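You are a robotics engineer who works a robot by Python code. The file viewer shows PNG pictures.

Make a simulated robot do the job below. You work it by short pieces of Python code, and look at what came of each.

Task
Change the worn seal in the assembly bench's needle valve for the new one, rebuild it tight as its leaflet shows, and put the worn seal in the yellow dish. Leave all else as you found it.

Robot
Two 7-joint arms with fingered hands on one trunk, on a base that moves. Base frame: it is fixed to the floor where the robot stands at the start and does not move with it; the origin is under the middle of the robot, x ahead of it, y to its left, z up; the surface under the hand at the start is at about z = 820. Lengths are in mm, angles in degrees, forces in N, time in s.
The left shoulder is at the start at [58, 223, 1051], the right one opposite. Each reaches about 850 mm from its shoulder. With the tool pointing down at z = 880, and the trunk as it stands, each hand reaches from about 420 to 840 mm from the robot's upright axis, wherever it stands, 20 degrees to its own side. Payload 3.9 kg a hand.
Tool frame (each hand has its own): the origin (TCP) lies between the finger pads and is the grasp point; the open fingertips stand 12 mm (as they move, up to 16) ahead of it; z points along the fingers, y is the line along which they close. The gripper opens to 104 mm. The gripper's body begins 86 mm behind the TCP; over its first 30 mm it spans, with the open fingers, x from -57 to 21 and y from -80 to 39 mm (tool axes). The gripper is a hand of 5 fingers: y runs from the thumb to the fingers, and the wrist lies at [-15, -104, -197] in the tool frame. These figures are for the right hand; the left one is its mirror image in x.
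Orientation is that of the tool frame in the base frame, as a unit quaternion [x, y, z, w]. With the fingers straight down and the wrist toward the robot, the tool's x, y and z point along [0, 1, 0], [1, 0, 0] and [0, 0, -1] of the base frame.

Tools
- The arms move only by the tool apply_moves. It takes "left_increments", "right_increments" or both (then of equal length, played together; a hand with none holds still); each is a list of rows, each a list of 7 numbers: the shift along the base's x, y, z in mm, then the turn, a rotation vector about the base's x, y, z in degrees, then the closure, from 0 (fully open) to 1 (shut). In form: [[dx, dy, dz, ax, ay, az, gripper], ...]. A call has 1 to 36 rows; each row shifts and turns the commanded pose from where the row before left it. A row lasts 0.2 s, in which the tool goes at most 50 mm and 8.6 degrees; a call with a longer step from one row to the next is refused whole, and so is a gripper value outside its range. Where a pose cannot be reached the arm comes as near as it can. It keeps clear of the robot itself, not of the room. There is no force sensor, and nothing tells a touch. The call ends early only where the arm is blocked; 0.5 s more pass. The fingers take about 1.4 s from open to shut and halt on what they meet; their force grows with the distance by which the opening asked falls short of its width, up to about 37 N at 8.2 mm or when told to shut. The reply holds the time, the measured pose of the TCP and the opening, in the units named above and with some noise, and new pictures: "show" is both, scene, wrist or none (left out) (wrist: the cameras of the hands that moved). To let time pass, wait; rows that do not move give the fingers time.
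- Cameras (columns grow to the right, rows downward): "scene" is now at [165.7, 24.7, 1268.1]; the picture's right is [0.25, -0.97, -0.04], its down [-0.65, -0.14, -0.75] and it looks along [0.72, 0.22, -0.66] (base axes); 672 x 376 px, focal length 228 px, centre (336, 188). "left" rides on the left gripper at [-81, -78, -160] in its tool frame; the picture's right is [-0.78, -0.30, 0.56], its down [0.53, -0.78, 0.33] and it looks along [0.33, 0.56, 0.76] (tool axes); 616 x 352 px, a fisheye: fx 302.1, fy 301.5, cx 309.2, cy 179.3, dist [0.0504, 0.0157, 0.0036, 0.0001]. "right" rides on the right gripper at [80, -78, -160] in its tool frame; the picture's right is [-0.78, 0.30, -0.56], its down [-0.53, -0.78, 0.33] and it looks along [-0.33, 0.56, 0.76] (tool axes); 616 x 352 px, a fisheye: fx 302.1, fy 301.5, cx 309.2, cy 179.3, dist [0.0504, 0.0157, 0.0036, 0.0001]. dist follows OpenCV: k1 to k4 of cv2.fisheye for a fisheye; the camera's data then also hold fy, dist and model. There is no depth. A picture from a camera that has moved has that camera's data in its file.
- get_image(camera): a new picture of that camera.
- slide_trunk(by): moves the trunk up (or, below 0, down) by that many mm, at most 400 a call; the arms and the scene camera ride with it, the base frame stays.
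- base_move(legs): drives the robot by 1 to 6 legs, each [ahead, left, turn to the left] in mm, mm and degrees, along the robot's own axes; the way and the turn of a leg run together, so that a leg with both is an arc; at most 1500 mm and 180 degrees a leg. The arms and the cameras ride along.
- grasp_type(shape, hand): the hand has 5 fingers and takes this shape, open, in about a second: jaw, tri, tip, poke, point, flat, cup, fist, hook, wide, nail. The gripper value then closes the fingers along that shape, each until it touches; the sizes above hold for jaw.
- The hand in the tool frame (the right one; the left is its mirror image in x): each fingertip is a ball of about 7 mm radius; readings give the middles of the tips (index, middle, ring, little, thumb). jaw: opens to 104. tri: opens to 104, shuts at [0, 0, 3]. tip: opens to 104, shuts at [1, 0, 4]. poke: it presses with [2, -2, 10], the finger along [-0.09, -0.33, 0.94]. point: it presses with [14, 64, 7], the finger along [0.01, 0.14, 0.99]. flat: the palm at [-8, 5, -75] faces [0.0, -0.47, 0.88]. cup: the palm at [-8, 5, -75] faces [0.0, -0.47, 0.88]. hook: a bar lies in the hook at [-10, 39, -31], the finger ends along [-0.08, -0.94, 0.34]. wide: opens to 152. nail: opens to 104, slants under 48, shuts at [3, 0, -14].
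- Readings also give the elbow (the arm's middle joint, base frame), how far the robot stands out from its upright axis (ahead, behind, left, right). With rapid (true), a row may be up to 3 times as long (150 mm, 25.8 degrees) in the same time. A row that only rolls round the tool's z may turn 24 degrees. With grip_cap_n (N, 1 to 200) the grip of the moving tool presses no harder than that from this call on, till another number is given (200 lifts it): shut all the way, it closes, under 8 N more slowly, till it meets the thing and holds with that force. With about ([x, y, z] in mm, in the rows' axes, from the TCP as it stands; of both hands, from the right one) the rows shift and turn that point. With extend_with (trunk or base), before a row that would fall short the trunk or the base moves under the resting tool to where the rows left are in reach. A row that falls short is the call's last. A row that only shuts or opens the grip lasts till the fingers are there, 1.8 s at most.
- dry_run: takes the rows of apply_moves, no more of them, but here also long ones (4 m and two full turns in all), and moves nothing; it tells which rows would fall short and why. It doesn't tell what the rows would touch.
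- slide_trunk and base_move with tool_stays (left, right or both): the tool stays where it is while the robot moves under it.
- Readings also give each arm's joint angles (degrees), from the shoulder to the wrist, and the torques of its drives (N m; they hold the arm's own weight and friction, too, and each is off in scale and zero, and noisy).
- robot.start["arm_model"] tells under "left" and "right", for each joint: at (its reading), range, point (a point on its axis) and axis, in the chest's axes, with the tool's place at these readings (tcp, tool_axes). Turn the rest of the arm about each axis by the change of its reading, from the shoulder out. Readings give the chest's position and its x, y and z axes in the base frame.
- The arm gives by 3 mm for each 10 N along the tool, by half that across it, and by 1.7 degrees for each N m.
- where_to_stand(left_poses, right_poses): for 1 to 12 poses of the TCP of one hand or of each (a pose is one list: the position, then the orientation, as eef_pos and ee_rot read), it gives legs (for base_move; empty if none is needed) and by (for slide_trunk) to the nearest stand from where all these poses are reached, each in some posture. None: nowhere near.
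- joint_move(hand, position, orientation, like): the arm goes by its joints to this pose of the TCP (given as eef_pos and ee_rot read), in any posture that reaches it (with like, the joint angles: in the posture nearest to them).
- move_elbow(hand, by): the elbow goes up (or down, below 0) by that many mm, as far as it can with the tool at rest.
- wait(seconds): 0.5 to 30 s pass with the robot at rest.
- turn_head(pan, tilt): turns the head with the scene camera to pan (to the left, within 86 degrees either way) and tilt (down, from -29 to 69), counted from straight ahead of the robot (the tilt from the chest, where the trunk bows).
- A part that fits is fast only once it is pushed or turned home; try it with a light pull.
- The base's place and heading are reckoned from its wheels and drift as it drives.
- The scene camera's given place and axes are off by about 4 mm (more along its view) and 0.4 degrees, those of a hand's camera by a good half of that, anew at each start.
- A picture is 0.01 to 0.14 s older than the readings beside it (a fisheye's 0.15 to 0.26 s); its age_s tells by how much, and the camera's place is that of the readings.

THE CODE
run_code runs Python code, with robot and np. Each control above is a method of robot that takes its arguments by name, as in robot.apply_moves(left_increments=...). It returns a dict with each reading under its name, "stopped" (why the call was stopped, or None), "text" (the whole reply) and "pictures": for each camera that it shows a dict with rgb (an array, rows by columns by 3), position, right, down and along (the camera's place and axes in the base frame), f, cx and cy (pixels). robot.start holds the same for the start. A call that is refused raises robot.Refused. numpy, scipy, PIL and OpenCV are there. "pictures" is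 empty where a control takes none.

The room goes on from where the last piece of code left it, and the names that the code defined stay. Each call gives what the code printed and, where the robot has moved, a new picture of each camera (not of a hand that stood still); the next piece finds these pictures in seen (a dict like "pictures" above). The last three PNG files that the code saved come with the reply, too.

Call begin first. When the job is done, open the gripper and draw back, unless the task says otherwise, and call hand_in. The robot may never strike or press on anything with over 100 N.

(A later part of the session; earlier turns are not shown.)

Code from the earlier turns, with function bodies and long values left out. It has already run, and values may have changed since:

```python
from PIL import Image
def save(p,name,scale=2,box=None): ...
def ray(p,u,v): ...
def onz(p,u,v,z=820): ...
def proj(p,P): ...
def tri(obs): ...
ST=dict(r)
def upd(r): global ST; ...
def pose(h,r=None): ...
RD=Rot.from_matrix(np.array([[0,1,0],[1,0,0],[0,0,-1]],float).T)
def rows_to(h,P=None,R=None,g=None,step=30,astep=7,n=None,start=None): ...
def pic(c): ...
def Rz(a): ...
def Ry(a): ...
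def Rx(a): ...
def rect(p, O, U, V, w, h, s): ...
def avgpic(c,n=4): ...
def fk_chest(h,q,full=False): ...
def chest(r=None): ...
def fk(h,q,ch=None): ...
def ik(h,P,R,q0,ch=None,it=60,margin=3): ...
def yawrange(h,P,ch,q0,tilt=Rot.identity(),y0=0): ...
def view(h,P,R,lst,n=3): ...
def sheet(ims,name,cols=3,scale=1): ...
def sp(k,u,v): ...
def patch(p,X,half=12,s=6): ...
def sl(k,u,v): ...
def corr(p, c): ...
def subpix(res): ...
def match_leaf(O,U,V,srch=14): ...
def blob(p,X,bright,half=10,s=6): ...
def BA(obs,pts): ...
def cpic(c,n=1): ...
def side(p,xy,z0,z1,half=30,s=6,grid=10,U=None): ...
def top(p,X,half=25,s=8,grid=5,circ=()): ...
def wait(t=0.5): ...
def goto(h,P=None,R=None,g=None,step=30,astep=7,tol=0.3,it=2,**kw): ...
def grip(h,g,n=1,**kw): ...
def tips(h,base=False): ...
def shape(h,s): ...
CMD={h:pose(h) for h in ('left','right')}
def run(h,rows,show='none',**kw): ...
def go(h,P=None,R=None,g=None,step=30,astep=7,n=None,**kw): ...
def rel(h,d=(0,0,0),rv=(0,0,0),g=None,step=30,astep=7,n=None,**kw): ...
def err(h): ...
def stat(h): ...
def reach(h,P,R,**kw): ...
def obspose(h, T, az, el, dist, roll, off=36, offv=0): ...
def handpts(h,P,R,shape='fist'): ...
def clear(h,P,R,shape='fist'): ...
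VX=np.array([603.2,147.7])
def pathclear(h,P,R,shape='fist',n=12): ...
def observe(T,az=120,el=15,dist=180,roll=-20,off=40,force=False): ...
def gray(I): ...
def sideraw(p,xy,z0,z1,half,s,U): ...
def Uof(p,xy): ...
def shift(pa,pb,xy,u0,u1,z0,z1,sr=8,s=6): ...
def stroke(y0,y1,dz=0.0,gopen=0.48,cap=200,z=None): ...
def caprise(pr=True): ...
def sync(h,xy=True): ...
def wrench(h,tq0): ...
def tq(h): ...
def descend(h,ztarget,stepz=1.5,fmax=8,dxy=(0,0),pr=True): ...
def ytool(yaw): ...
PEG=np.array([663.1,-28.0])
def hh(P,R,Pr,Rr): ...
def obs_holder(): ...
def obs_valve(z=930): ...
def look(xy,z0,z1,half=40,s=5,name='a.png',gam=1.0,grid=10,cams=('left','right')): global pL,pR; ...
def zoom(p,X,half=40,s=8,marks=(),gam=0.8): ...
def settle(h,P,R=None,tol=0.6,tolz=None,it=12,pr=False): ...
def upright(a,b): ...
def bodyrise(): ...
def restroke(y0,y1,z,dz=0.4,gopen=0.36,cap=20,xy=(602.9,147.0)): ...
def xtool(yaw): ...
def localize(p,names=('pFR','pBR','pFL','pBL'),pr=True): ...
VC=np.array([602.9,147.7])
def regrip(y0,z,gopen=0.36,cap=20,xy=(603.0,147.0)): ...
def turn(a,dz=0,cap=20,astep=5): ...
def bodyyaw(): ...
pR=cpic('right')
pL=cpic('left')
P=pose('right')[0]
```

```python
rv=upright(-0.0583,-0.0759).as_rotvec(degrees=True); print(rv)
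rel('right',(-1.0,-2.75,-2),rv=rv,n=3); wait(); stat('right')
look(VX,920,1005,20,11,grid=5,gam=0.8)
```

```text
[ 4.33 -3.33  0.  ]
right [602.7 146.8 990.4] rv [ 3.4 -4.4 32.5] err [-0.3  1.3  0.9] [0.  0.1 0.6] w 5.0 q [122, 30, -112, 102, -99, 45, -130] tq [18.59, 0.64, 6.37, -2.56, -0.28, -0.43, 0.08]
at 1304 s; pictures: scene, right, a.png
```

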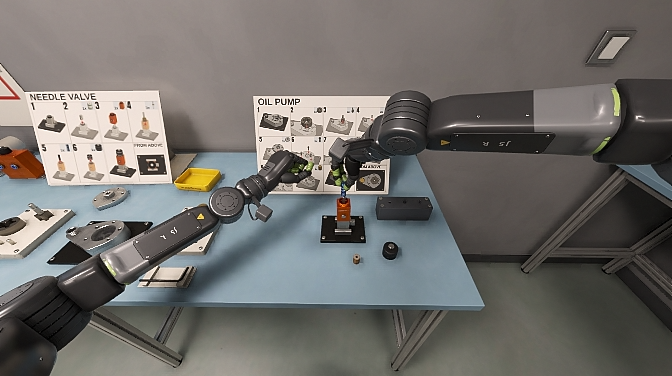

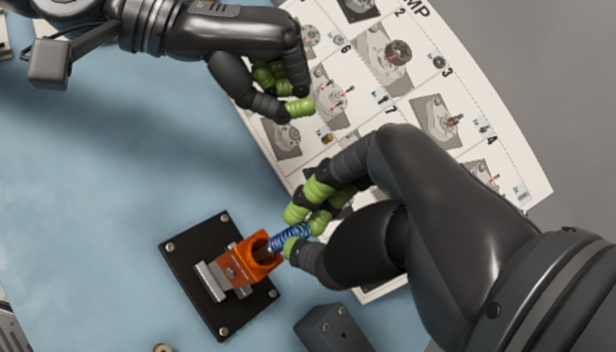

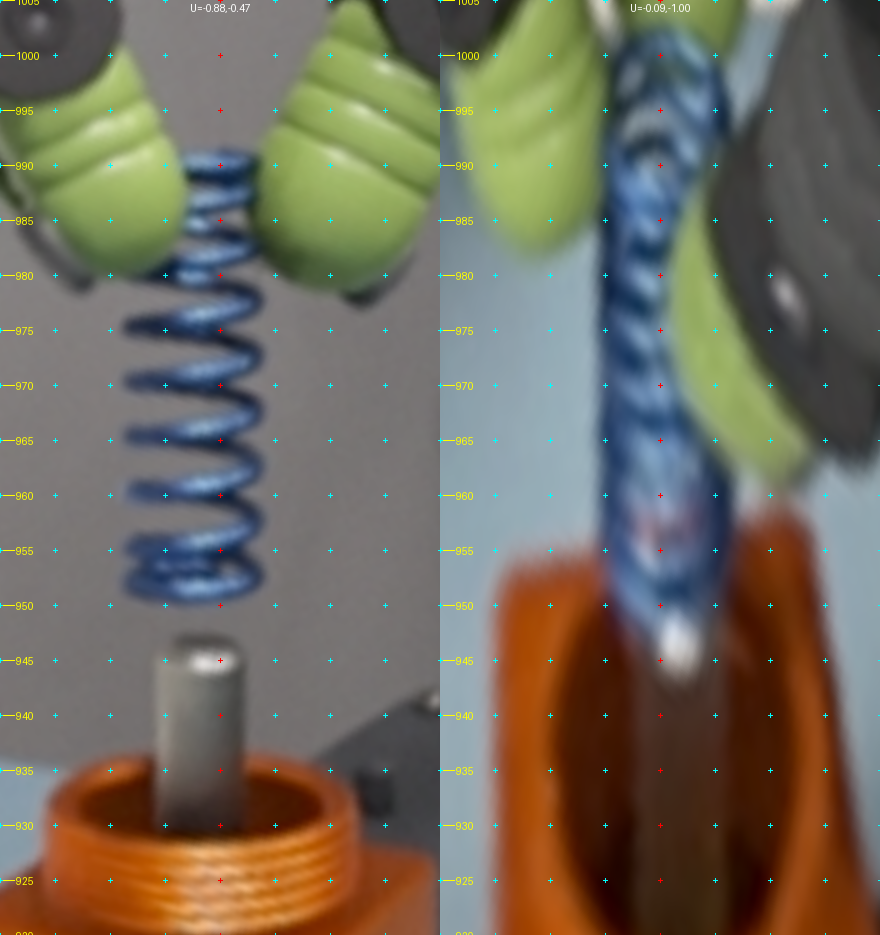

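```python
rel('right',(0,-1.2,-4),n=2); wait(); stat('right')
look(VX,920,1005,20,11,grid=5,gam=0.8)
```

```text
right [603.4 143.3 985.5] rv [ 3.4 -4.4 32.5] err [ 0.4 -1.  -0. ] [0.  0.1 0.6] w 5.0 q [122, 30, -112, 102, -100, 45, -129] tq [18.91, 0.39, 6.16, -1.97, -0.27, -0.45, 0.06]
at 1305 s; pictures: scene, right, a.png
```

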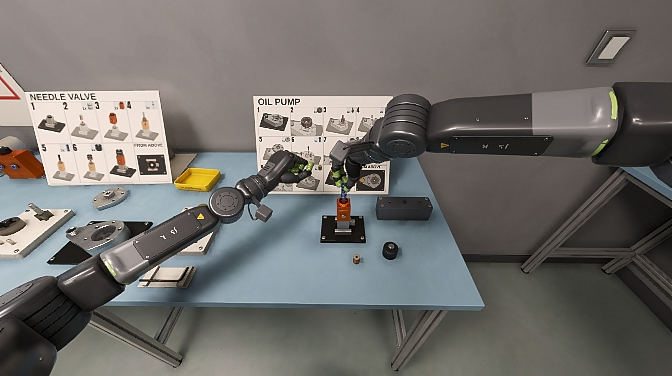

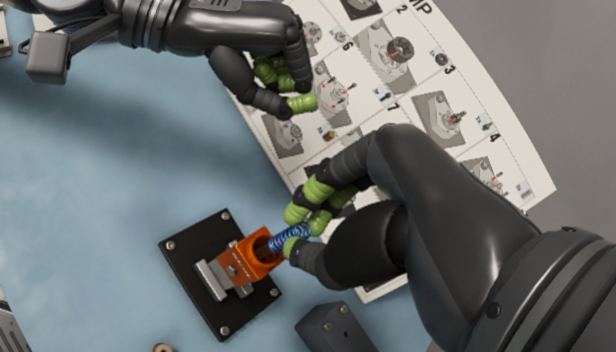

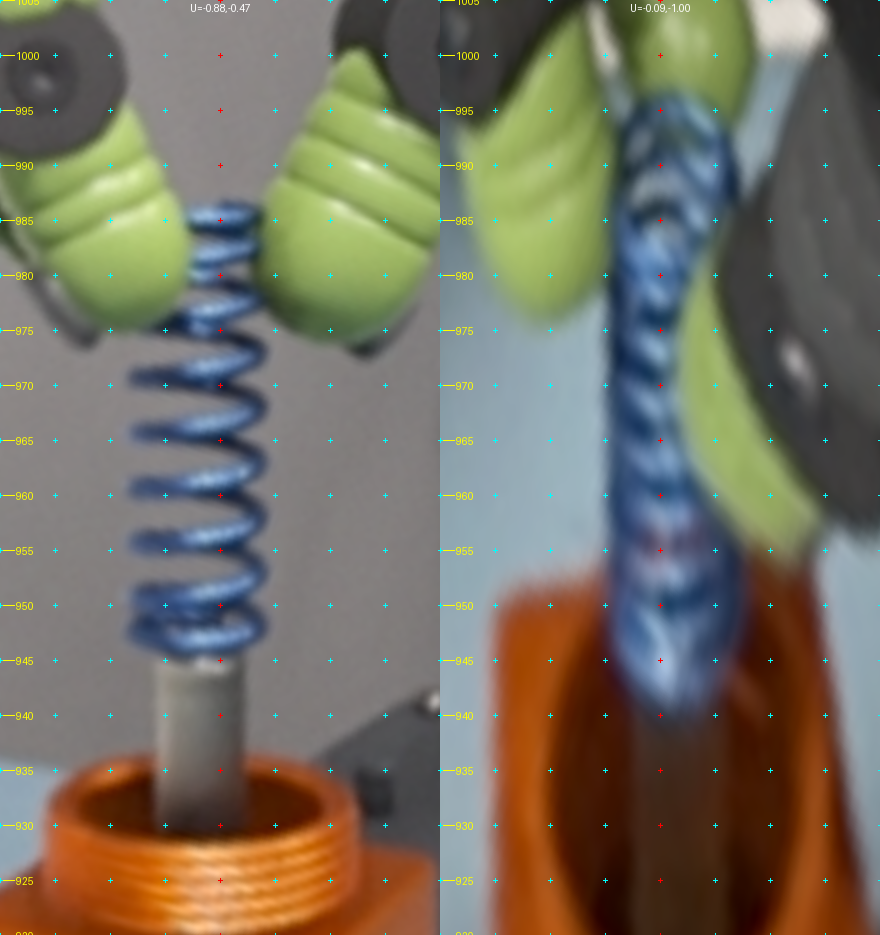

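```python
rel('right',(0,0,-3),n=1)
descend('right',975.5,stepz=2,fmax=4); wait(); stat('right')
look(VX,920,1005,20,11,grid=5,gam=0.8)
```

```text
[602.5 144.4 980.3] err [-0.5  0.1 -0.2] F [-1.8 -0.5  1. ]
[602.9 146.1 979.7] err [-0.1  1.8  1.2] F [-1.  -0.7  1.1]
[602.  145.2 977.2] err [-1.   0.9  0.7] F [-1.3 -0.4  1.2]
[601.9 144.7 974.9] err [-1.1  0.4  0.4] F [-0.8 -0.3  1. ]
right [602.  144.8 975. ] rv [ 3.5 -4.3 32.5] err [-1.   0.5  0.5] [0.1 0.2 0.6] w 5.0 q [121, 30, -112, 103, -102, 44, -128] tq [18.57, 0.27, 6.22, -2.43, -0.36, -0.44, 0.12]
at 1308 s; pictures: scene, right, a.png
```

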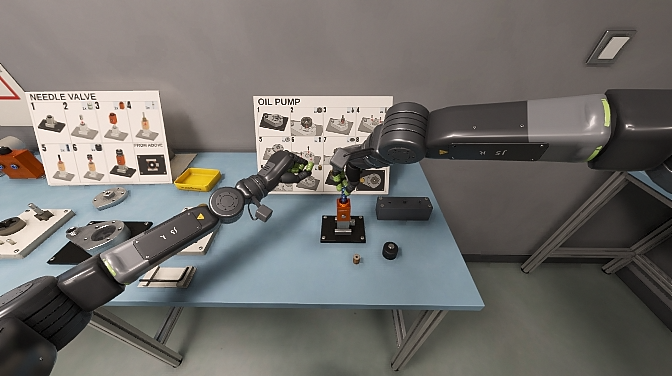

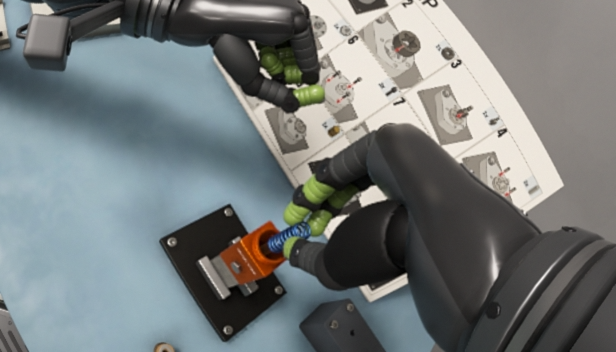

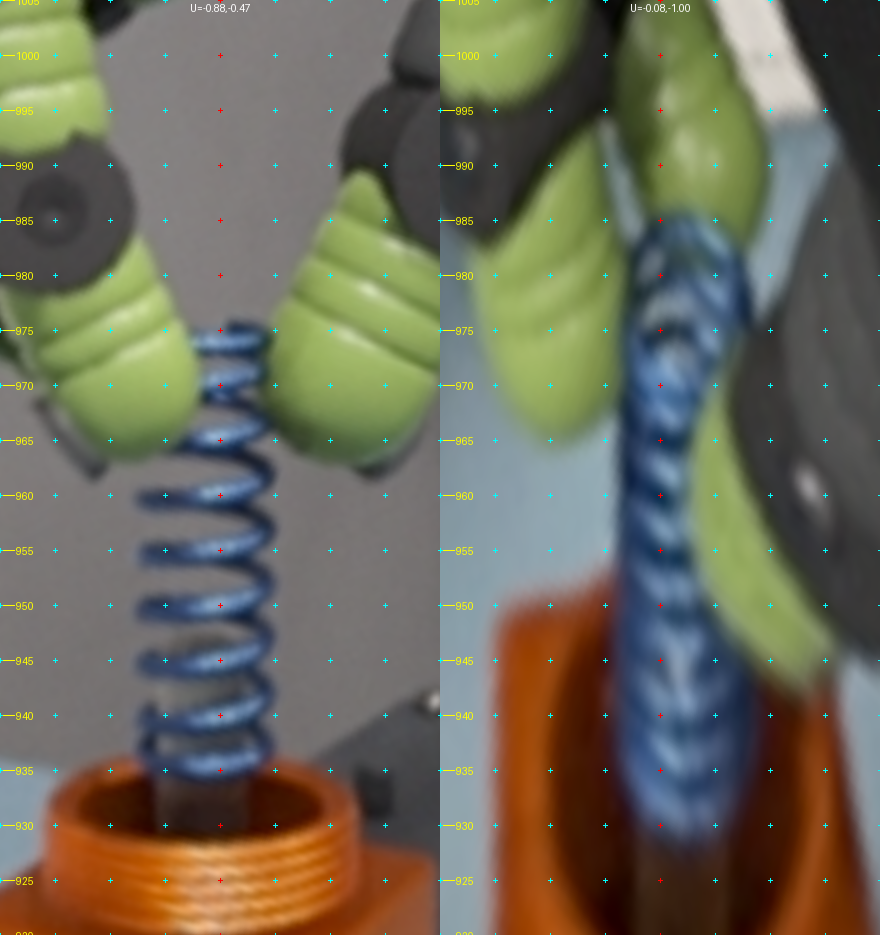

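```python
descend('right',949,stepz=2.5,fmax=4.5); wait(); stat('right')
grip('right',0.76); wait(); rel('right',(0,0,25),step=6); wait(); sync('right')
look(VX,915,985,25,9,grid=5,gam=0.8)
```

```text
[601.8 144.  971.1] err [-1.2 -0.3 -0.9] F [ 0.4  0.2 -0.4]
[602.4 143.7 969.8] err [-0.6 -0.6  0.3] F [ 0.5 -0.1  0.7]
[602.6 144.  966.9] err [-0.4 -0.3 -0.1] F [ 0.  -0.7  0.9]
[601.7 144.2 964.5] err [-1.3 -0.1 -0. ] F [-0.6 -1.1  1.8]
[602.7 144.7 961.6] err [-0.3  0.4 -0.4] F [1.  0.1 0.1]
[602.5 143.6 958.6] err [-0.5 -0.7 -0.9] F [ 0.9  0.8 -0. ]
[602.6 144.3 956. ] err [-0.4  0.  -1. ] F [ 0.1 -0.2  0.7]
[600.9 143.4 955.3] err [-2.1 -0.9  0.8] F [0.  0.3 0.7]
[602.  144.1 952.3] err [-1.  -0.2  0.3] F [-0.8 -0.7  0.9]
[601.  143.4 949.2] err [-2.  -0.9 -0.3] F [ 0.2 -0.4  0. ]
[601.2 144.6 948.3] err [-1.8  0.3  1.3] F [1.3 0.7 1.7]
right [601.2 144.5 948.1] rv [ 3.4 -4.4 32.6] err [-1.8  0.2  1.1] [0.  0.1 0.7] w 4.0 q [120, 30, -115, 104, -106, 42, -125] tq [16.84, 1.14, 4.98, -1.9, -0.26, -0.15, -0.01]
at 1319 s; pictures: scene, right, a.png
```

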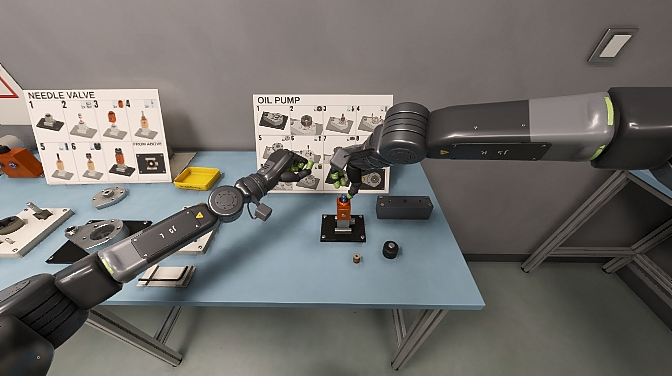

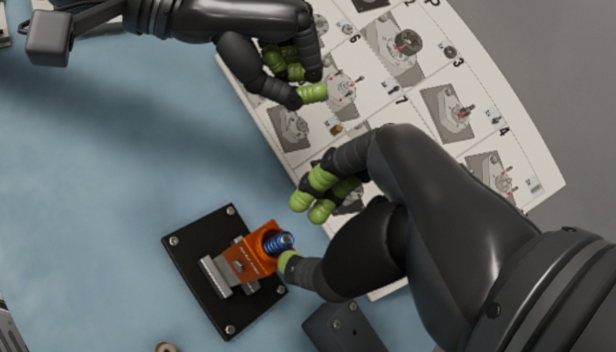

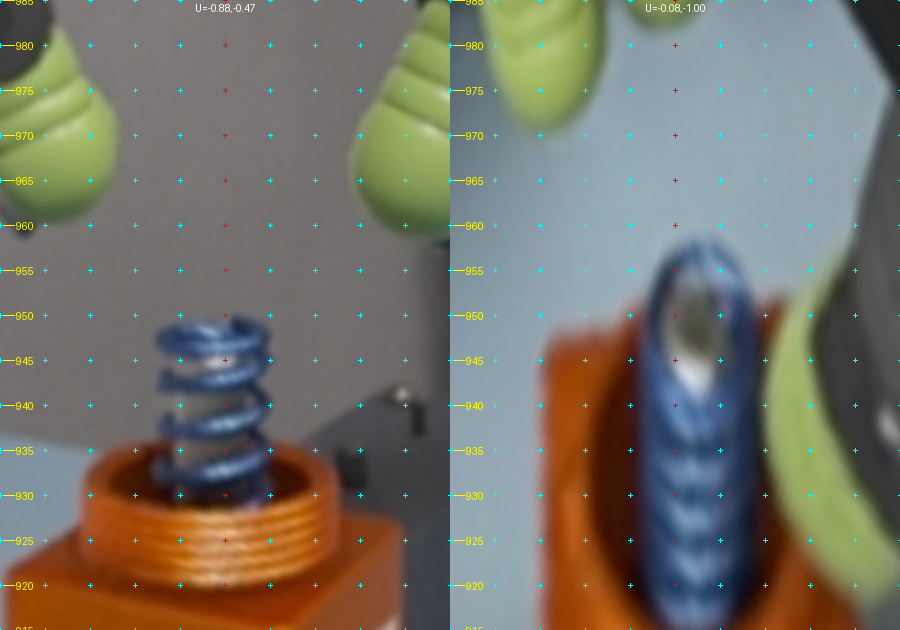

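```python
go('right',[600,140,1000],Rz(25)*RD,step=12); grip('right',0.45)
go('right',[527.2,30,985],Rz(15)*RD,step=20); obs_valve(930)
go('right',[527.2,30,872],step=15); wait(); sync('right'); stat('right')
pR=cpic('right'); sheet([top(pR,[527,30,855],30,8)],'a.png',cols=1)
```

```text
obs [698. 237. 939.] {'table': 71, 'leaf': 67, 'axis': 99} True
right [526.9  31.8 873.6] rv [ 0.2  0.2 15.8] err [0. 0. 0.] [0.1 0.2 0.8] w 56.1 q [119, 44, -125, 125, -127, 53, -98] tq [15.44, -0.62, 5.49, -1.03, -0.52, -0.13, 0.09]
at 1327 s; pictures: scene, right, left, a.png
```

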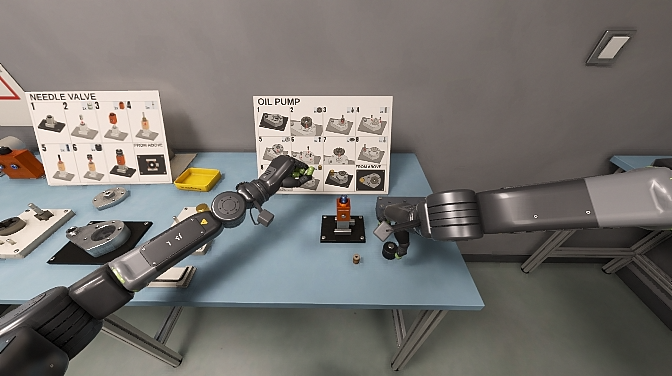

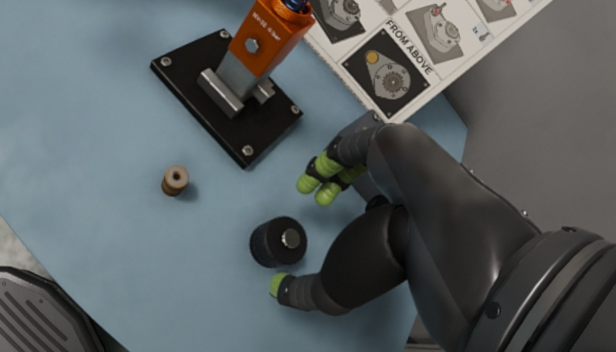

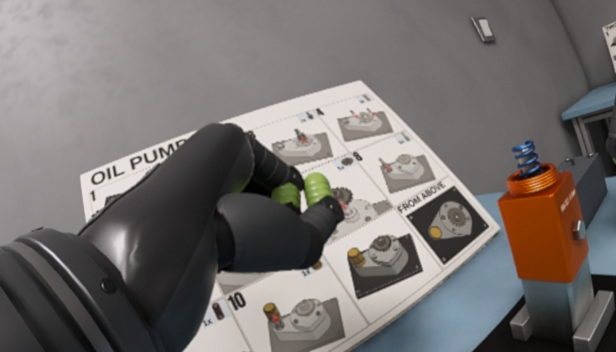

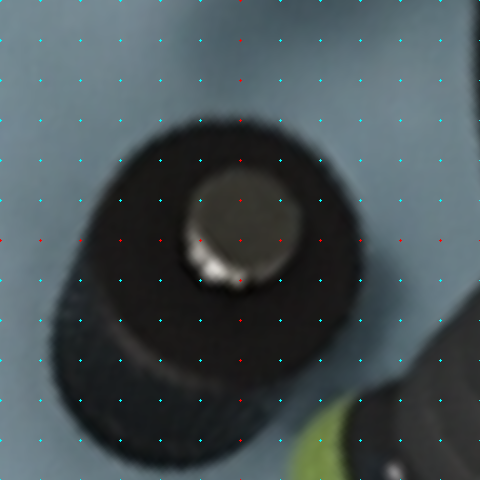

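```python
grip('right',0.52)
settle('right',[527.2,30.2,839],tol=0.8,tolz=1.0,it=6); stat('right')
grip('right',1.0,grip_cap_n=22); wait(); stat('right'); print(tips('right')[[0,1,4]].tolist())
rel('right',(0,0,20),step=5); go('right',np.r_[CMD['right'][0][:2],1000],step=18)
go('right',[603.3,146.8,1000],Rz(38)*RD,step=15); go('right',[603.3,146.8,975],step=6); wait(); sync('right')
settle('right',[603.3,146.8,972],tol=0.8,tolz=1.5,it=4); stat('right')
look(VX,910,1000,30,9,grid=5,gam=0.8)
q=localize(pR); zt=pose('right')[0][2]+16
sheet([top(q,np.r_[VC,zt],25,9,circ=(7,))],'b.png',cols=1)
```

```text
settle left [1.1 1.3 0.6]
right [526.1  28.9 838.4] rv [ 0.2  0.2 15.8] err [-0.1 -1.8 -1.7] [0.1 0.2 0.8] w 49.4 q [114, 44, -126, 124, -134, 52, -96] tq [15.37, -0.28, 5.33, -0.34, -0.52, -0.02, 0.12]
right [526.1  28.9 838.2] rv [ 0.2  0.2 15.8] err [-0.1 -1.8 -1.9] [0.1 0.2 0.8] w 23.5 q [114, 44, -126, 124, -134, 52, -95] tq [16.37, -0.46, 5.79, -0.51, -0.55, -0.1, 0.08]
[[9.8, 17.6, 4.1], [-9.5, 20.1, 4.2], [0.1, -21.8, 3.0]]
right [603.  146.9 971.9] rv [ 0.2  0.2 38.6] err [-0.4  0.7 -1.4] [0.1 0.2 0.6] w 23.3 q [121, 28, -112, 98, -90, 46, -143] tq [19.34, 0.76, 6.16, -2.11, -0.27, -0.56, 0.17]
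screw offsets [[0.1, -2.3], [0.4, -2.0], [-0.0, -2.1], [-0.2, -2.3]]
at 1347 s; pictures: scene, right, a.png, b.png
```

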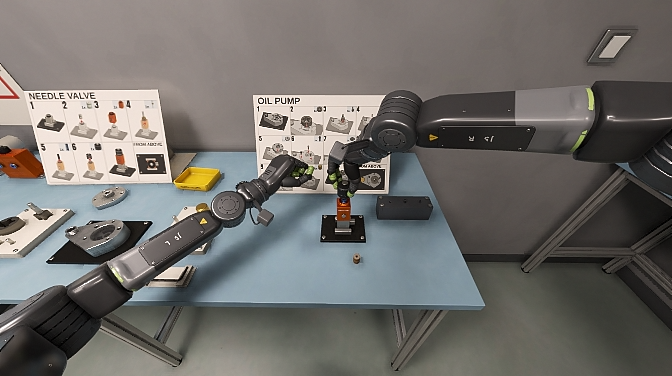

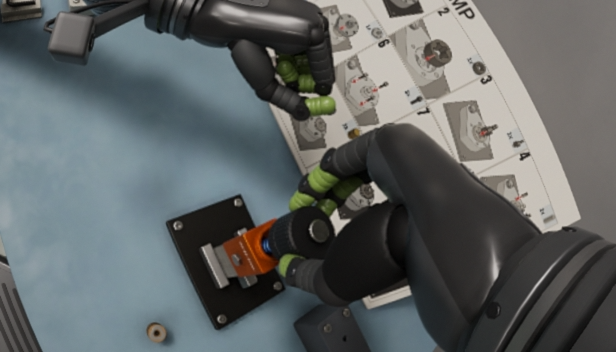

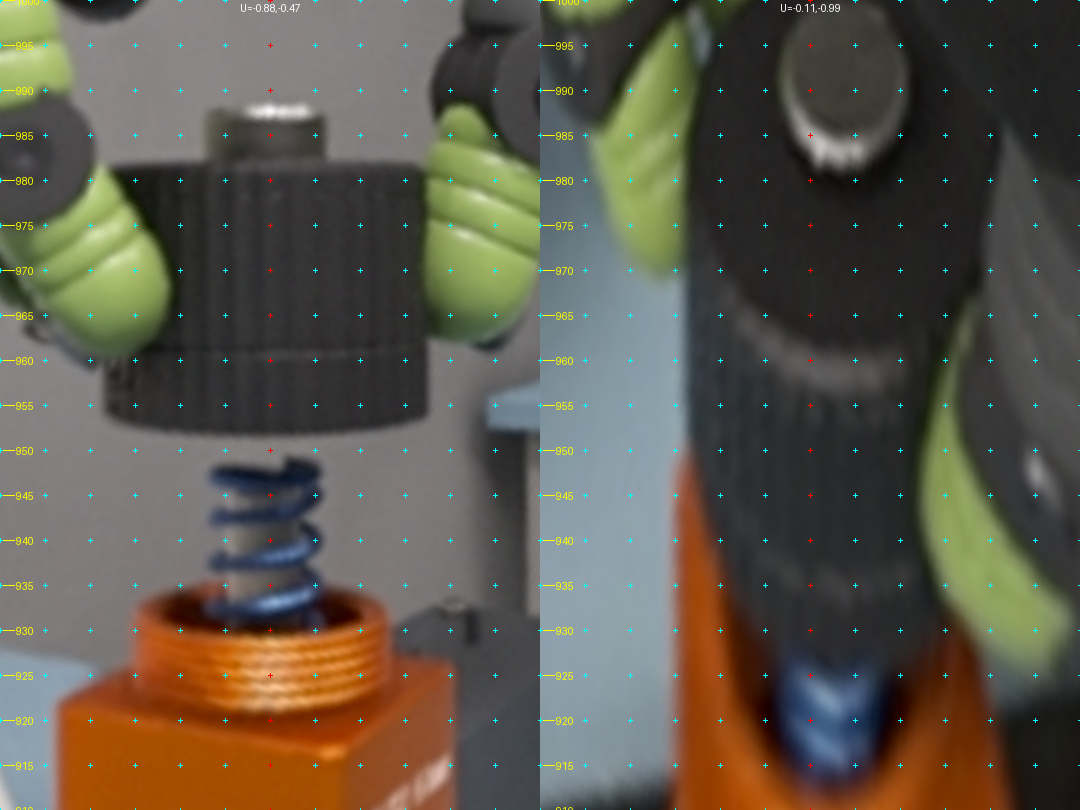

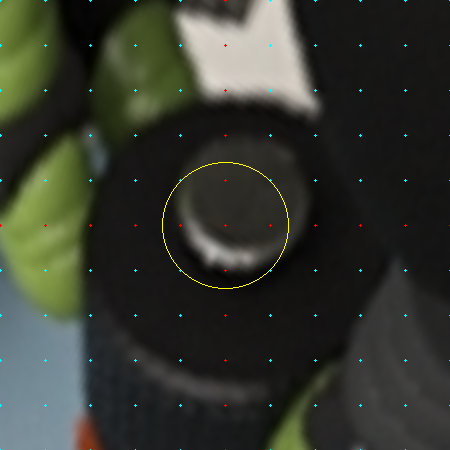

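```python
rel('right',(-0.3,1.6,0),n=1); rel('right',(0,0,-19),step=3); wait(); stat('right')
look(VX,905,985,30,9,grid=5,gam=0.8)
```

```text
right [604.8 148.  953.5] rv [ 0.3  0.  38.3] err [ 1.7  0.2 -0.8] [0.3 0.1 0.3] w 23.4 q [119, 27, -113, 98, -93, 44, -141] tq [19.82, 0.5, 6.57, -2.06, -0.16, -0.55, 0.08]
at 1350 s; pictures: scene, right, a.png
```

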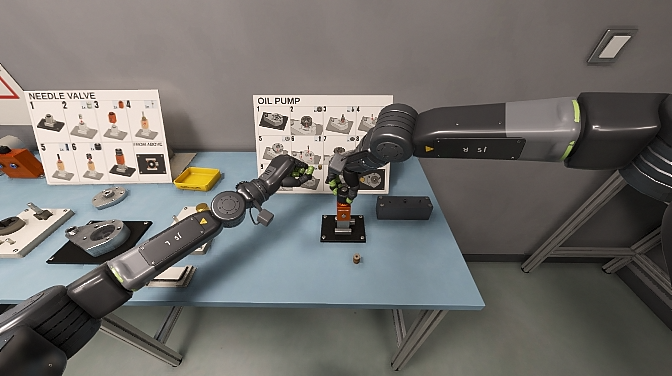

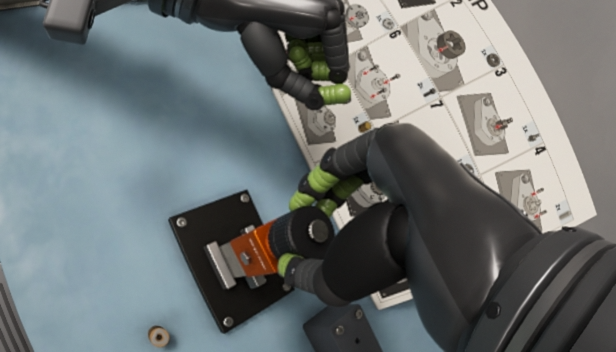

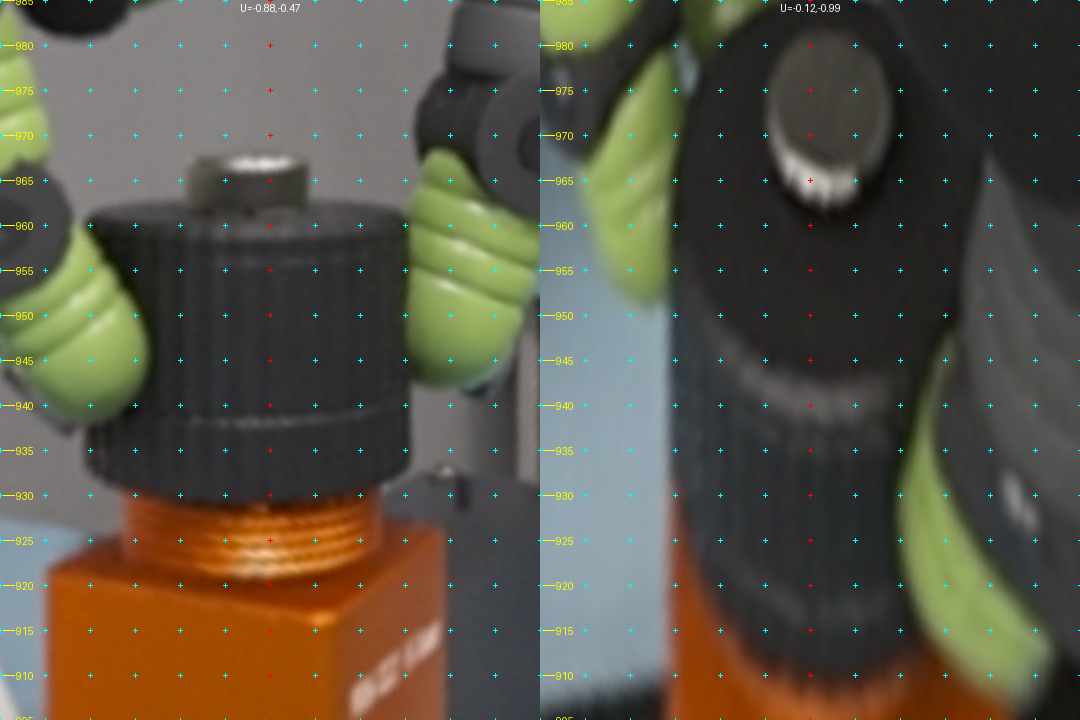

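```python
rel('right',(-0.4,-0.2,0),n=1)
descend('right',942,stepz=1.5,fmax=7); wait(); stat('right')
d,p=caprise()
Image.fromarray(side(p,VX,880,980,35,7,5)).save('a.png')
```

```text
[603.7 147.4 951.4] err [ 1.  -0.2 -1.4] F [ 0.1  0.5 -0.7]
[603.9 147.9 950.5] err [ 1.2  0.3 -0.8] F [-0.3 -0.2  1.6]
[603.6 148.4 948.7] err [ 0.9  0.8 -1.1] F [-1.   1.8 -1.2]
[603.6 148.3 948.7] err [0.9 0.7 0.4] F [-1.   2.  -0.2]
[603.7 148.2 948.5] err [1.  0.6 1.7] F [-3.8  1.1  4.8]
[603.8 148.4 948.3] err [1.1 0.8 3. ] F [-4.2 -0.3  6.6]
[602.4 148.8 947.5] err [-0.3  1.2  3.7] F [-3.2 -0.2  9.3]
contact
right [602.4 148.8 947.5] rv [ 0.3 -0.2 38.7] err [-0.3  1.2  3.7] [ 0.4 -0.   0.7] w 23.4 q [119, 27, -114, 98, -94, 43, -140] tq [14.8, 1.0, 2.79, -2.09, -0.37, 0.26, -0.08]
rise 4.055334568023682 knob [-0.85  5.11  0.98] body [-0.55  1.05  0.97]
at 1354 s; pictures: scene, right, a.png
```

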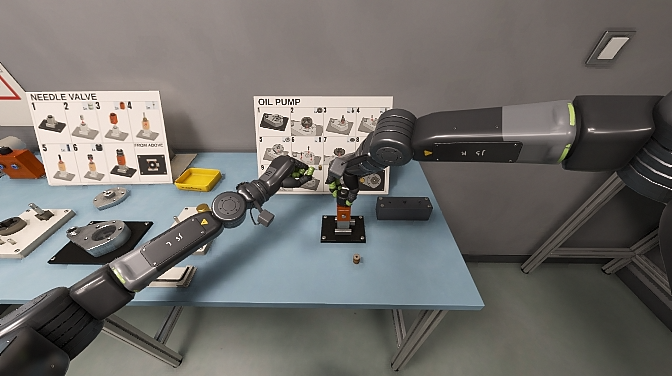

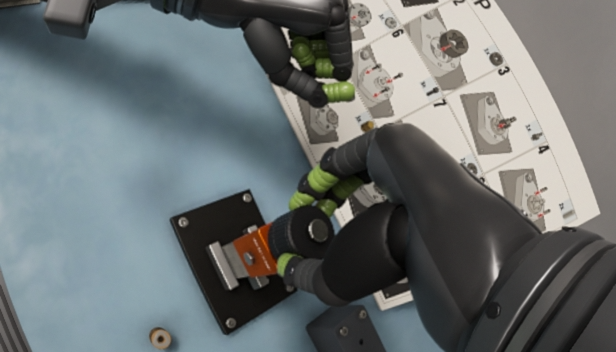

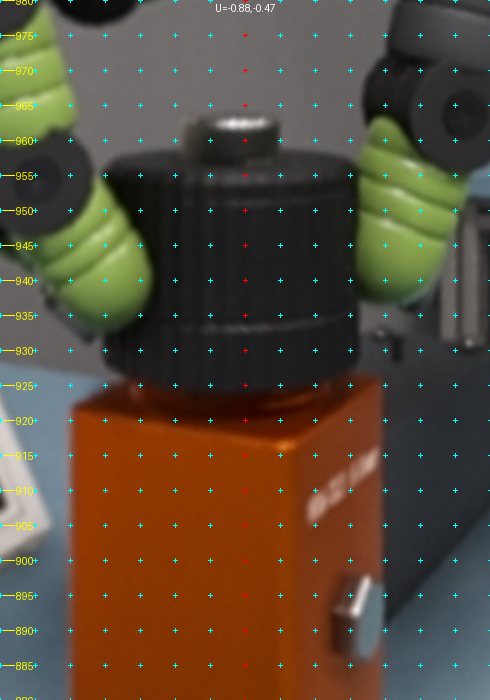

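```python
r=rel('right',(0.3,-0.8,0.5),rv=(0,0,-90),astep=4); wait(); stat('right')
t0=tq('right'); z0=pose('right')[0][2]
rel('right',(0,0,7),n=3); wait(); print(pose('right')[0][2]-z0,wrench('right',t0)[:3])
rel('right',(0,0,-4),n=2); wait()
regrip(38,946,gopen=0.48); d,p=caprise()
Image.fromarray(side(p,VX,880,980,35,7,5)).save('a.png')
```

```text
right [605.1 146.4 947.1] rv [  0.   -0.3 -51.5] err [ 2.1 -0.4  2.8] [-0.1 -0.3  0.5] w 23.3 q [121, 1, -118, 81, -90, 91, -54] tq [15.3, 1.1, 3.74, -1.19, 0.48, 0.02, -0.01]
2.0 [  1.82  -0.16 -11.1 ]
settle left [ 0.4 -1.  -0.7]
rise 3.783562183380127 knob [-0.75  4.69  0.98] body [-0.49  0.91  0.97]
at 1370 s; pictures: scene, right, a.png
```

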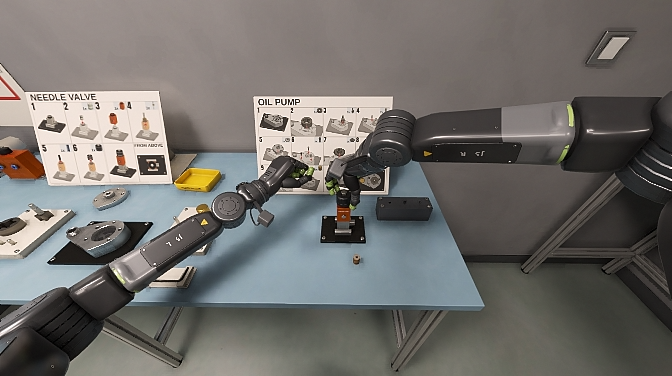

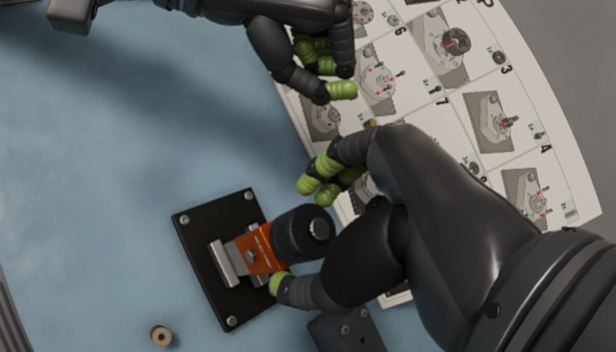

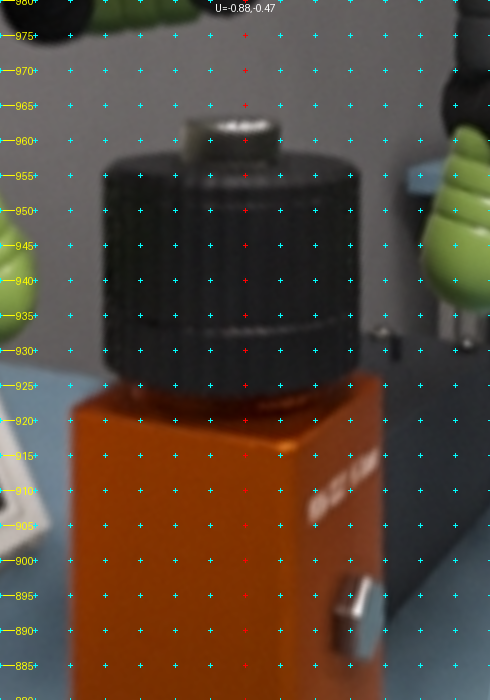

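```python
CT=990; hs=[d]
for k in range(10):
    turn(-90,-1.0,cap=22); CT-=90
    regrip(38,942+CT/240,gopen=0.48); d,p=caprise(); hs.append(d); print(CT)
    if d is None or hs[-2]-d<0.12: print('no longer going down'); break
print(np.round(hs,2))
Image.fromarray(side(p,VX,880,980,35,7,5)).save('a.png')
```

```text
right [603.4 147.1 945.2] rv [ -0.1  -0.4 -51.6] err [-1.  -0.7  0.3] [-0.3 -0.3  0.4] w 23.2 q [122, 1, -119, 82, -89, 90, -53] tq [16.88, 2.76, 3.46, -1.75, 0.5, 0.69, -0.13]
rise 3.4022483825683594 knob [-0.72  4.29  0.98] body [-0.48  0.89  0.97]
900
right [604.  146.8 945.7] rv [ -0.2  -0.3 -51.4] err [ 0.1 -0.5 -0. ] [-0.3 -0.2  0.6] w 23.4 q [121, 1, -119, 81, -90, 90, -54] tq [18.78, 2.33, 5.23, -2.54, -0.56, -0.19, 0.22]
rise 2.966402530670166 knob [-0.89  3.9   0.98] body [-0.51  0.94  0.97]
810
right [602.4 147.7 945.6] rv [ -0.3  -0.3 -51.7] err [0.  1.5 0.1] [-0.3 -0.1  0.3] w 25.8 q [120, 1, -116, 81, -92, 92, -54] tq [18.29, 1.55, 4.58, -1.73, -0.15, 0.07, 0.16]
rise 2.6247243881225586 knob [-0.89  3.45  0.98] body [-0.63  0.82  0.97]
720
right [602.4 146.  943.3] rv [  0.    0.2 -51.6] err [-0.2 -0.5  0.3] [0.1 0.1 0.4] w 25.4 q [120, 2, -116, 82, -92, 93, -53] tq [18.1, 2.91, 3.51, -1.83, -0.08, 0.34, 0.05]
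rise 2.2206978797912598 knob [-0.89  3.11  0.98] body [-0.49  0.88  0.96]
630
right [603.1 146.2 943.3] rv [  0.    0.  -51.7] err [-1.1 -1.8 -0.5] [0.  0.  0.3] w 24.4 q [120, 1, -117, 81, -91, 92, -53] tq [17.19, 1.3, 4.21, -1.73, 0.38, 0.16, 0.01]
settle left [ 0.6   1.1  -0.15]
rise 1.8313851356506348 knob [-0.78  2.74  0.98] body [-0.5   0.91  0.96]
540
right [603.7 147.3 943.4] rv [  0.3   0.3 -51.5] err [ 0.2 -0.6  0.3] [0.3 0.1 0.5] w 25.8 q [120, 2, -117, 82, -91, 91, -53] tq [16.7, 3.58, 2.04, -1.75, -0.09, 0.75, 0.02]
settle left [ 0.2   0.3  -0.23]
rise 1.4868040084838867 knob [-0.84  2.38  0.98] body [-0.49  0.9   0.96]
450
right [605.3 148.5 943.5] rv [  0.2  -0.2 -51.3] err [ 2.7  1.8 -0.3] [ 0.1 -0.2  0.7] w 24.8 q [121, 1, -117, 82, -91, 91, -53] tq [16.65, 2.57, 3.26, -1.1, 0.33, 0.64, -0.03]
settle left [ 0.6 -0.3 -0.1]
rise 1.083479881286621 knob [-0.73  2.    0.98] body [-0.44  0.92  0.96]
360
right [603.5 147.6 943.2] rv [ -0.1  -0.1 -51.6] err [ 0.4  1.4 -0.5] [-0.1 -0.   0.4] w 25.0 q [121, 1, -118, 81, -90, 91, -53] tq [18.01, 2.51, 4.13, -2.0, -0.29, 0.01, 0.03]
settle left [1.   0.1  0.42]
rise 0.6786117553710938 knob [-0.71  1.57  0.97] body [-0.49  0.89  0.96]
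270
right [602.9 147.4 941.1] rv [ -0.1   0.1 -51.6] err [-0.9  0.9 -0.9] [-0.   0.1  0.4] w 24.4 q [121, 1, -117, 82, -90, 91, -53] tq [18.62, 2.31, 4.72, -2.44, 0.12, 0.51, -0.01]
rise 0.27692222595214844 knob [-0.8   1.16  0.98] body [-0.5   0.89  0.96]
180
right [603.  147.5 941.6] rv [  0.4  -0.3 -51.6] err [-0.4  1.8  0.3] [ 0.3 -0.4  0.4] w 27.0 q [121, 1, -118, 82, -91, 90, -53] tq [19.67, 4.7, 2.53, -2.94, -0.74, 0.7, 0.19]
settle left [-0.9   0.1  -1.52]
rise -0.09439611434936523 knob [-0.83  0.8   0.99] body [-0.49  0.9   0.96]
90
[ 3.78  3.4   2.97  2.62  2.22  1.83  1.49  1.08  0.68  0.28 -0.09]
at 1516 s; pictures: scene, right, a.png
```

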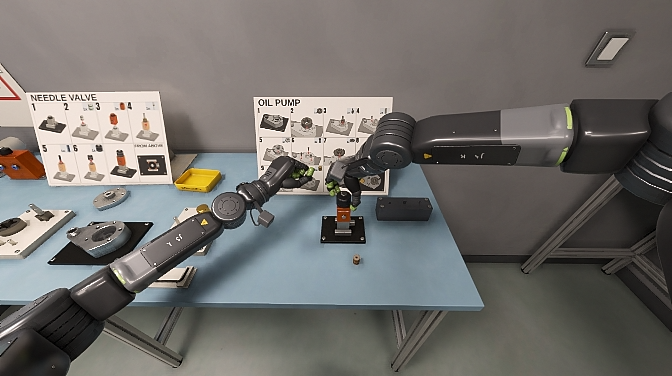

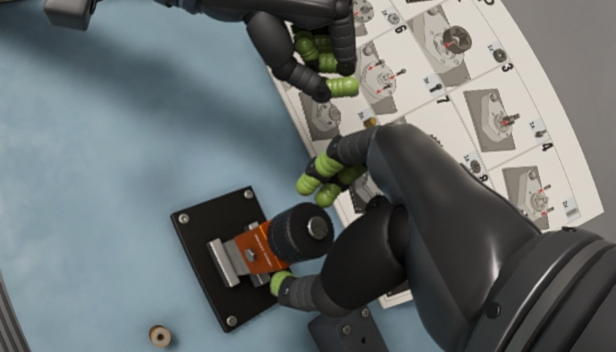

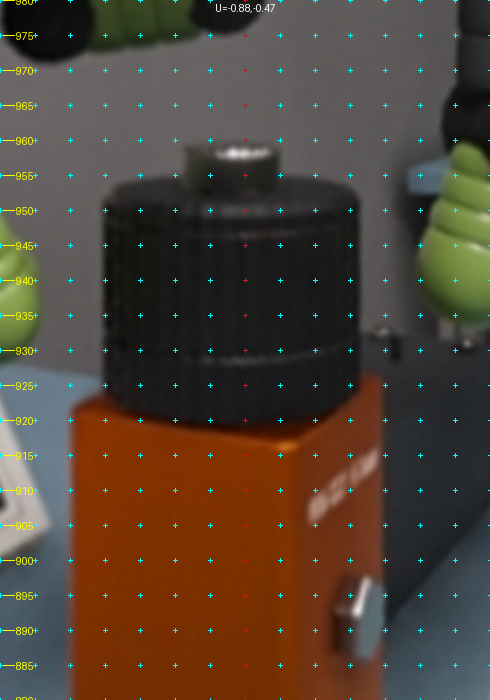

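```python
def firm(steps,lim=0.45):
    grip('right',0.58); grip('right',1.0,grip_cap_n=200); wait(); t0=tq('right')
    for a in steps:
        r=rel('right',rv=(0,0,a),astep=3); wait()
        yaw=(pose('right')[1]*RD.inv()).as_rotvec(degrees=True)[2]; w=wrench('right',t0)
        print(round(yaw,1),pose('right')[0],ST['right_grip_width'],w.round(2),tips('right')[[0,1,4],:2].tolist())
        if r['stopped'] or w[5]>lim or np.linalg.norm(err('right')[0][:2])>6: break
firm([-10]*6,lim=0.6)
regrip(38,942,gopen=0.48); d,p=caprise()
```

```text
28.8 [603.1 149.5 943.2] 21.7 [-0.48  4.04 -0.59 -0.01  0.    0.02] [[2.4, 19.5], [-11.1, 19.2], [1.7, -21.8]]
18.6 [603.1 150.8 943.5] 21.7 [-0.23  9.71 -2.8   0.    0.01 -0.03] [[2.4, 19.5], [-11.1, 20.2], [-2.0, -22.1]]
8.9 [602.2 153.5 943.5] 21.9 [ 1.73 13.2  -3.81 -0.01 -0.01 -0.05] [[2.9, 19.9], [-11.3, 20.3], [-7.6, -21.9]]
settle left [ 1.4  0.  -0.1]
rise -0.23073863983154297 knob [-0.85  0.66  0.99] body [-0.52  0.89  0.96]
at 1531 s; pictures: scene
```

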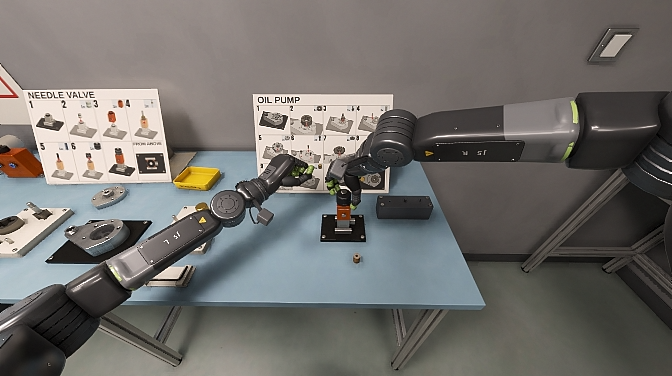

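```python
def firm(steps,lim=0.45,cap=200,elim=6):
    grip('right',0.58); grip('right',1.0,grip_cap_n=cap); wait(); t0=tq('right')
    for a in steps:
        r=rel('right',rv=(0,0,a),astep=3); wait()
        yaw=(pose('right')[1]*RD.inv()).as_rotvec(degrees=True)[2]; w=wrench('right',t0)
        print(round(yaw,1),pose('right')[0],ST['right_grip_width'],w.round(2),tips('right')[[0,1,4],:2].tolist())
        if r['stopped'] or w[5]>lim or np.linalg.norm(err('right')[0][:2])>elim: break
firm([-10]*9,lim=0.6,cap=28)
regrip(38,942,gopen=0.48); d,p=caprise()
```

```text
28.6 [601.3 146.6 942.2] 24.8 [-1.9   1.51 -1.05  0.03  0.02 -0.  ] [[9.0, 19.4], [-10.3, 20.8], [-0.7, -20.7]]
18.7 [602.7 148.6 942.5] 24.4 [-2.72  2.84 -1.03  0.01  0.03  0.  ] [[9.0, 19.4], [-10.3, 20.8], [-0.7, -20.7]]
8.3 [602.8 148.4 942.4] 24.0 [-1.2   3.47 -0.84  0.01  0.05  0.02] [[9.0, 19.4], [-8.0, 21.8], [-0.7, -20.7]]
-1.5 [603.  149.1 942.3] 23.9 [-1.78  4.26  1.13 -0.01  0.03  0.02] [[9.2, 18.8], [-8.8, 21.3], [-1.1, -21.1]]
-11.3 [601.3 148.7 941.3] 24.4 [-0.35  5.56  0.42 -0.07  0.03  0.08] [[7.8, 20.0], [-8.8, 21.3], [0.1, -21.3]]
-21.0 [603.5 149.  940.6] 23.9 [-0.01  6.41 -0.39 -0.06  0.04  0.09] [[8.5, 18.7], [-8.8, 21.3], [-1.3, -20.9]]
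-30.7 [603.7 149.1 940.6] 23.9 [ 1.77  6.84 -0.81 -0.13  0.04  0.2 ] [[8.8, 18.6], [-8.0, 22.4], [-2.1, -20.8]]
-40.5 [603.9 150.  941.6] 23.8 [ 3.7   9.78 -0.2  -0.22  0.06  0.3 ] [[8.9, 18.2], [-6.7, 23.2], [-1.9, -20.5]]
-51.9 [608.9 140.7 946. ] 7.4 [11.49 -5.91  4.32  0.03 -0.08 -0.08] [[8.7, 10.7], [-11.6, 9.6], [16.7, 10.1]]
rise -0.24050426483154297 knob [-0.93  0.66  0.98] body [-0.49  0.9   0.96]
at 1556 s; pictures: scene
```

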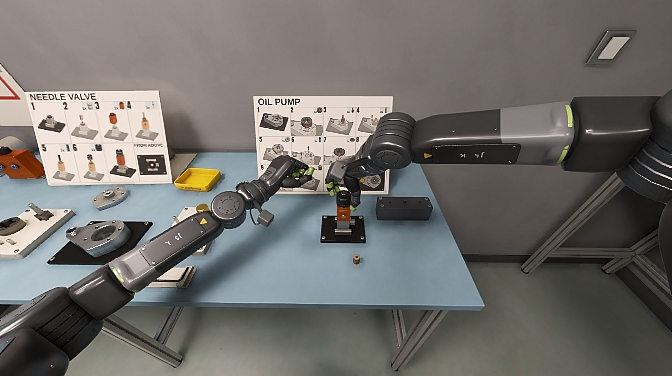

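```python
pC1=pic('right')
firm([-6]*7,lim=0.3,cap=28,elim=4.5)
regrip(38,942,gopen=0.48); d,p=caprise()
Image.fromarray(side(p,VX,880,980,35,7,5)).save('a.png')
```

```text
32.4 [602.6 147.7 941.2] 23.5 [ 1.33 -1.24 -4.64 -0.03  0.02  0.05] [[10.8, 19.3], [-7.8, 20.6], [0.0, -20.9]]
26.2 [602.6 147.7 941.1] 23.5 [ 0.83 -1.76 -2.88 -0.02  0.02  0.11] [[10.8, 19.3], [-7.8, 20.6], [0.0, -20.9]]
20.5 [602.6 147.6 941.1] 23.5 [ 0.48 -0.16 -2.69 -0.03  0.01  0.11] [[10.8, 19.3], [-7.8, 20.6], [1.0, -20.3]]
14.5 [602.7 147.6 941.1] 23.5 [-0.96  0.02 -2.16  0.01  0.03  0.05] [[10.8, 19.3], [-7.8, 20.6], [1.0, -20.3]]
8.7 [602.5 147.8 941.2] 24.3 [ 2.06  0.93 -2.59 -0.04  0.04  0.08] [[8.2, 20.2], [-9.8, 20.6], [1.0, -20.3]]
2.9 [602.4 148.3 940.9] 24.3 [-0.34  0.5  -2.64 -0.05  0.04  0.09] [[8.2, 20.2], [-9.8, 20.6], [1.0, -20.3]]
-3.3 [602.5 148.8 941. ] 23.5 [-1.18  1.63 -4.43 -0.08  0.04  0.12] [[9.3, 19.2], [-9.8, 20.6], [-0.1, -20.4]]
rise -0.48853158950805664 knob [-1.02  0.29  0.98] body [-0.69  0.78  0.96]
at 1574 s; pictures: scene, a.png
```

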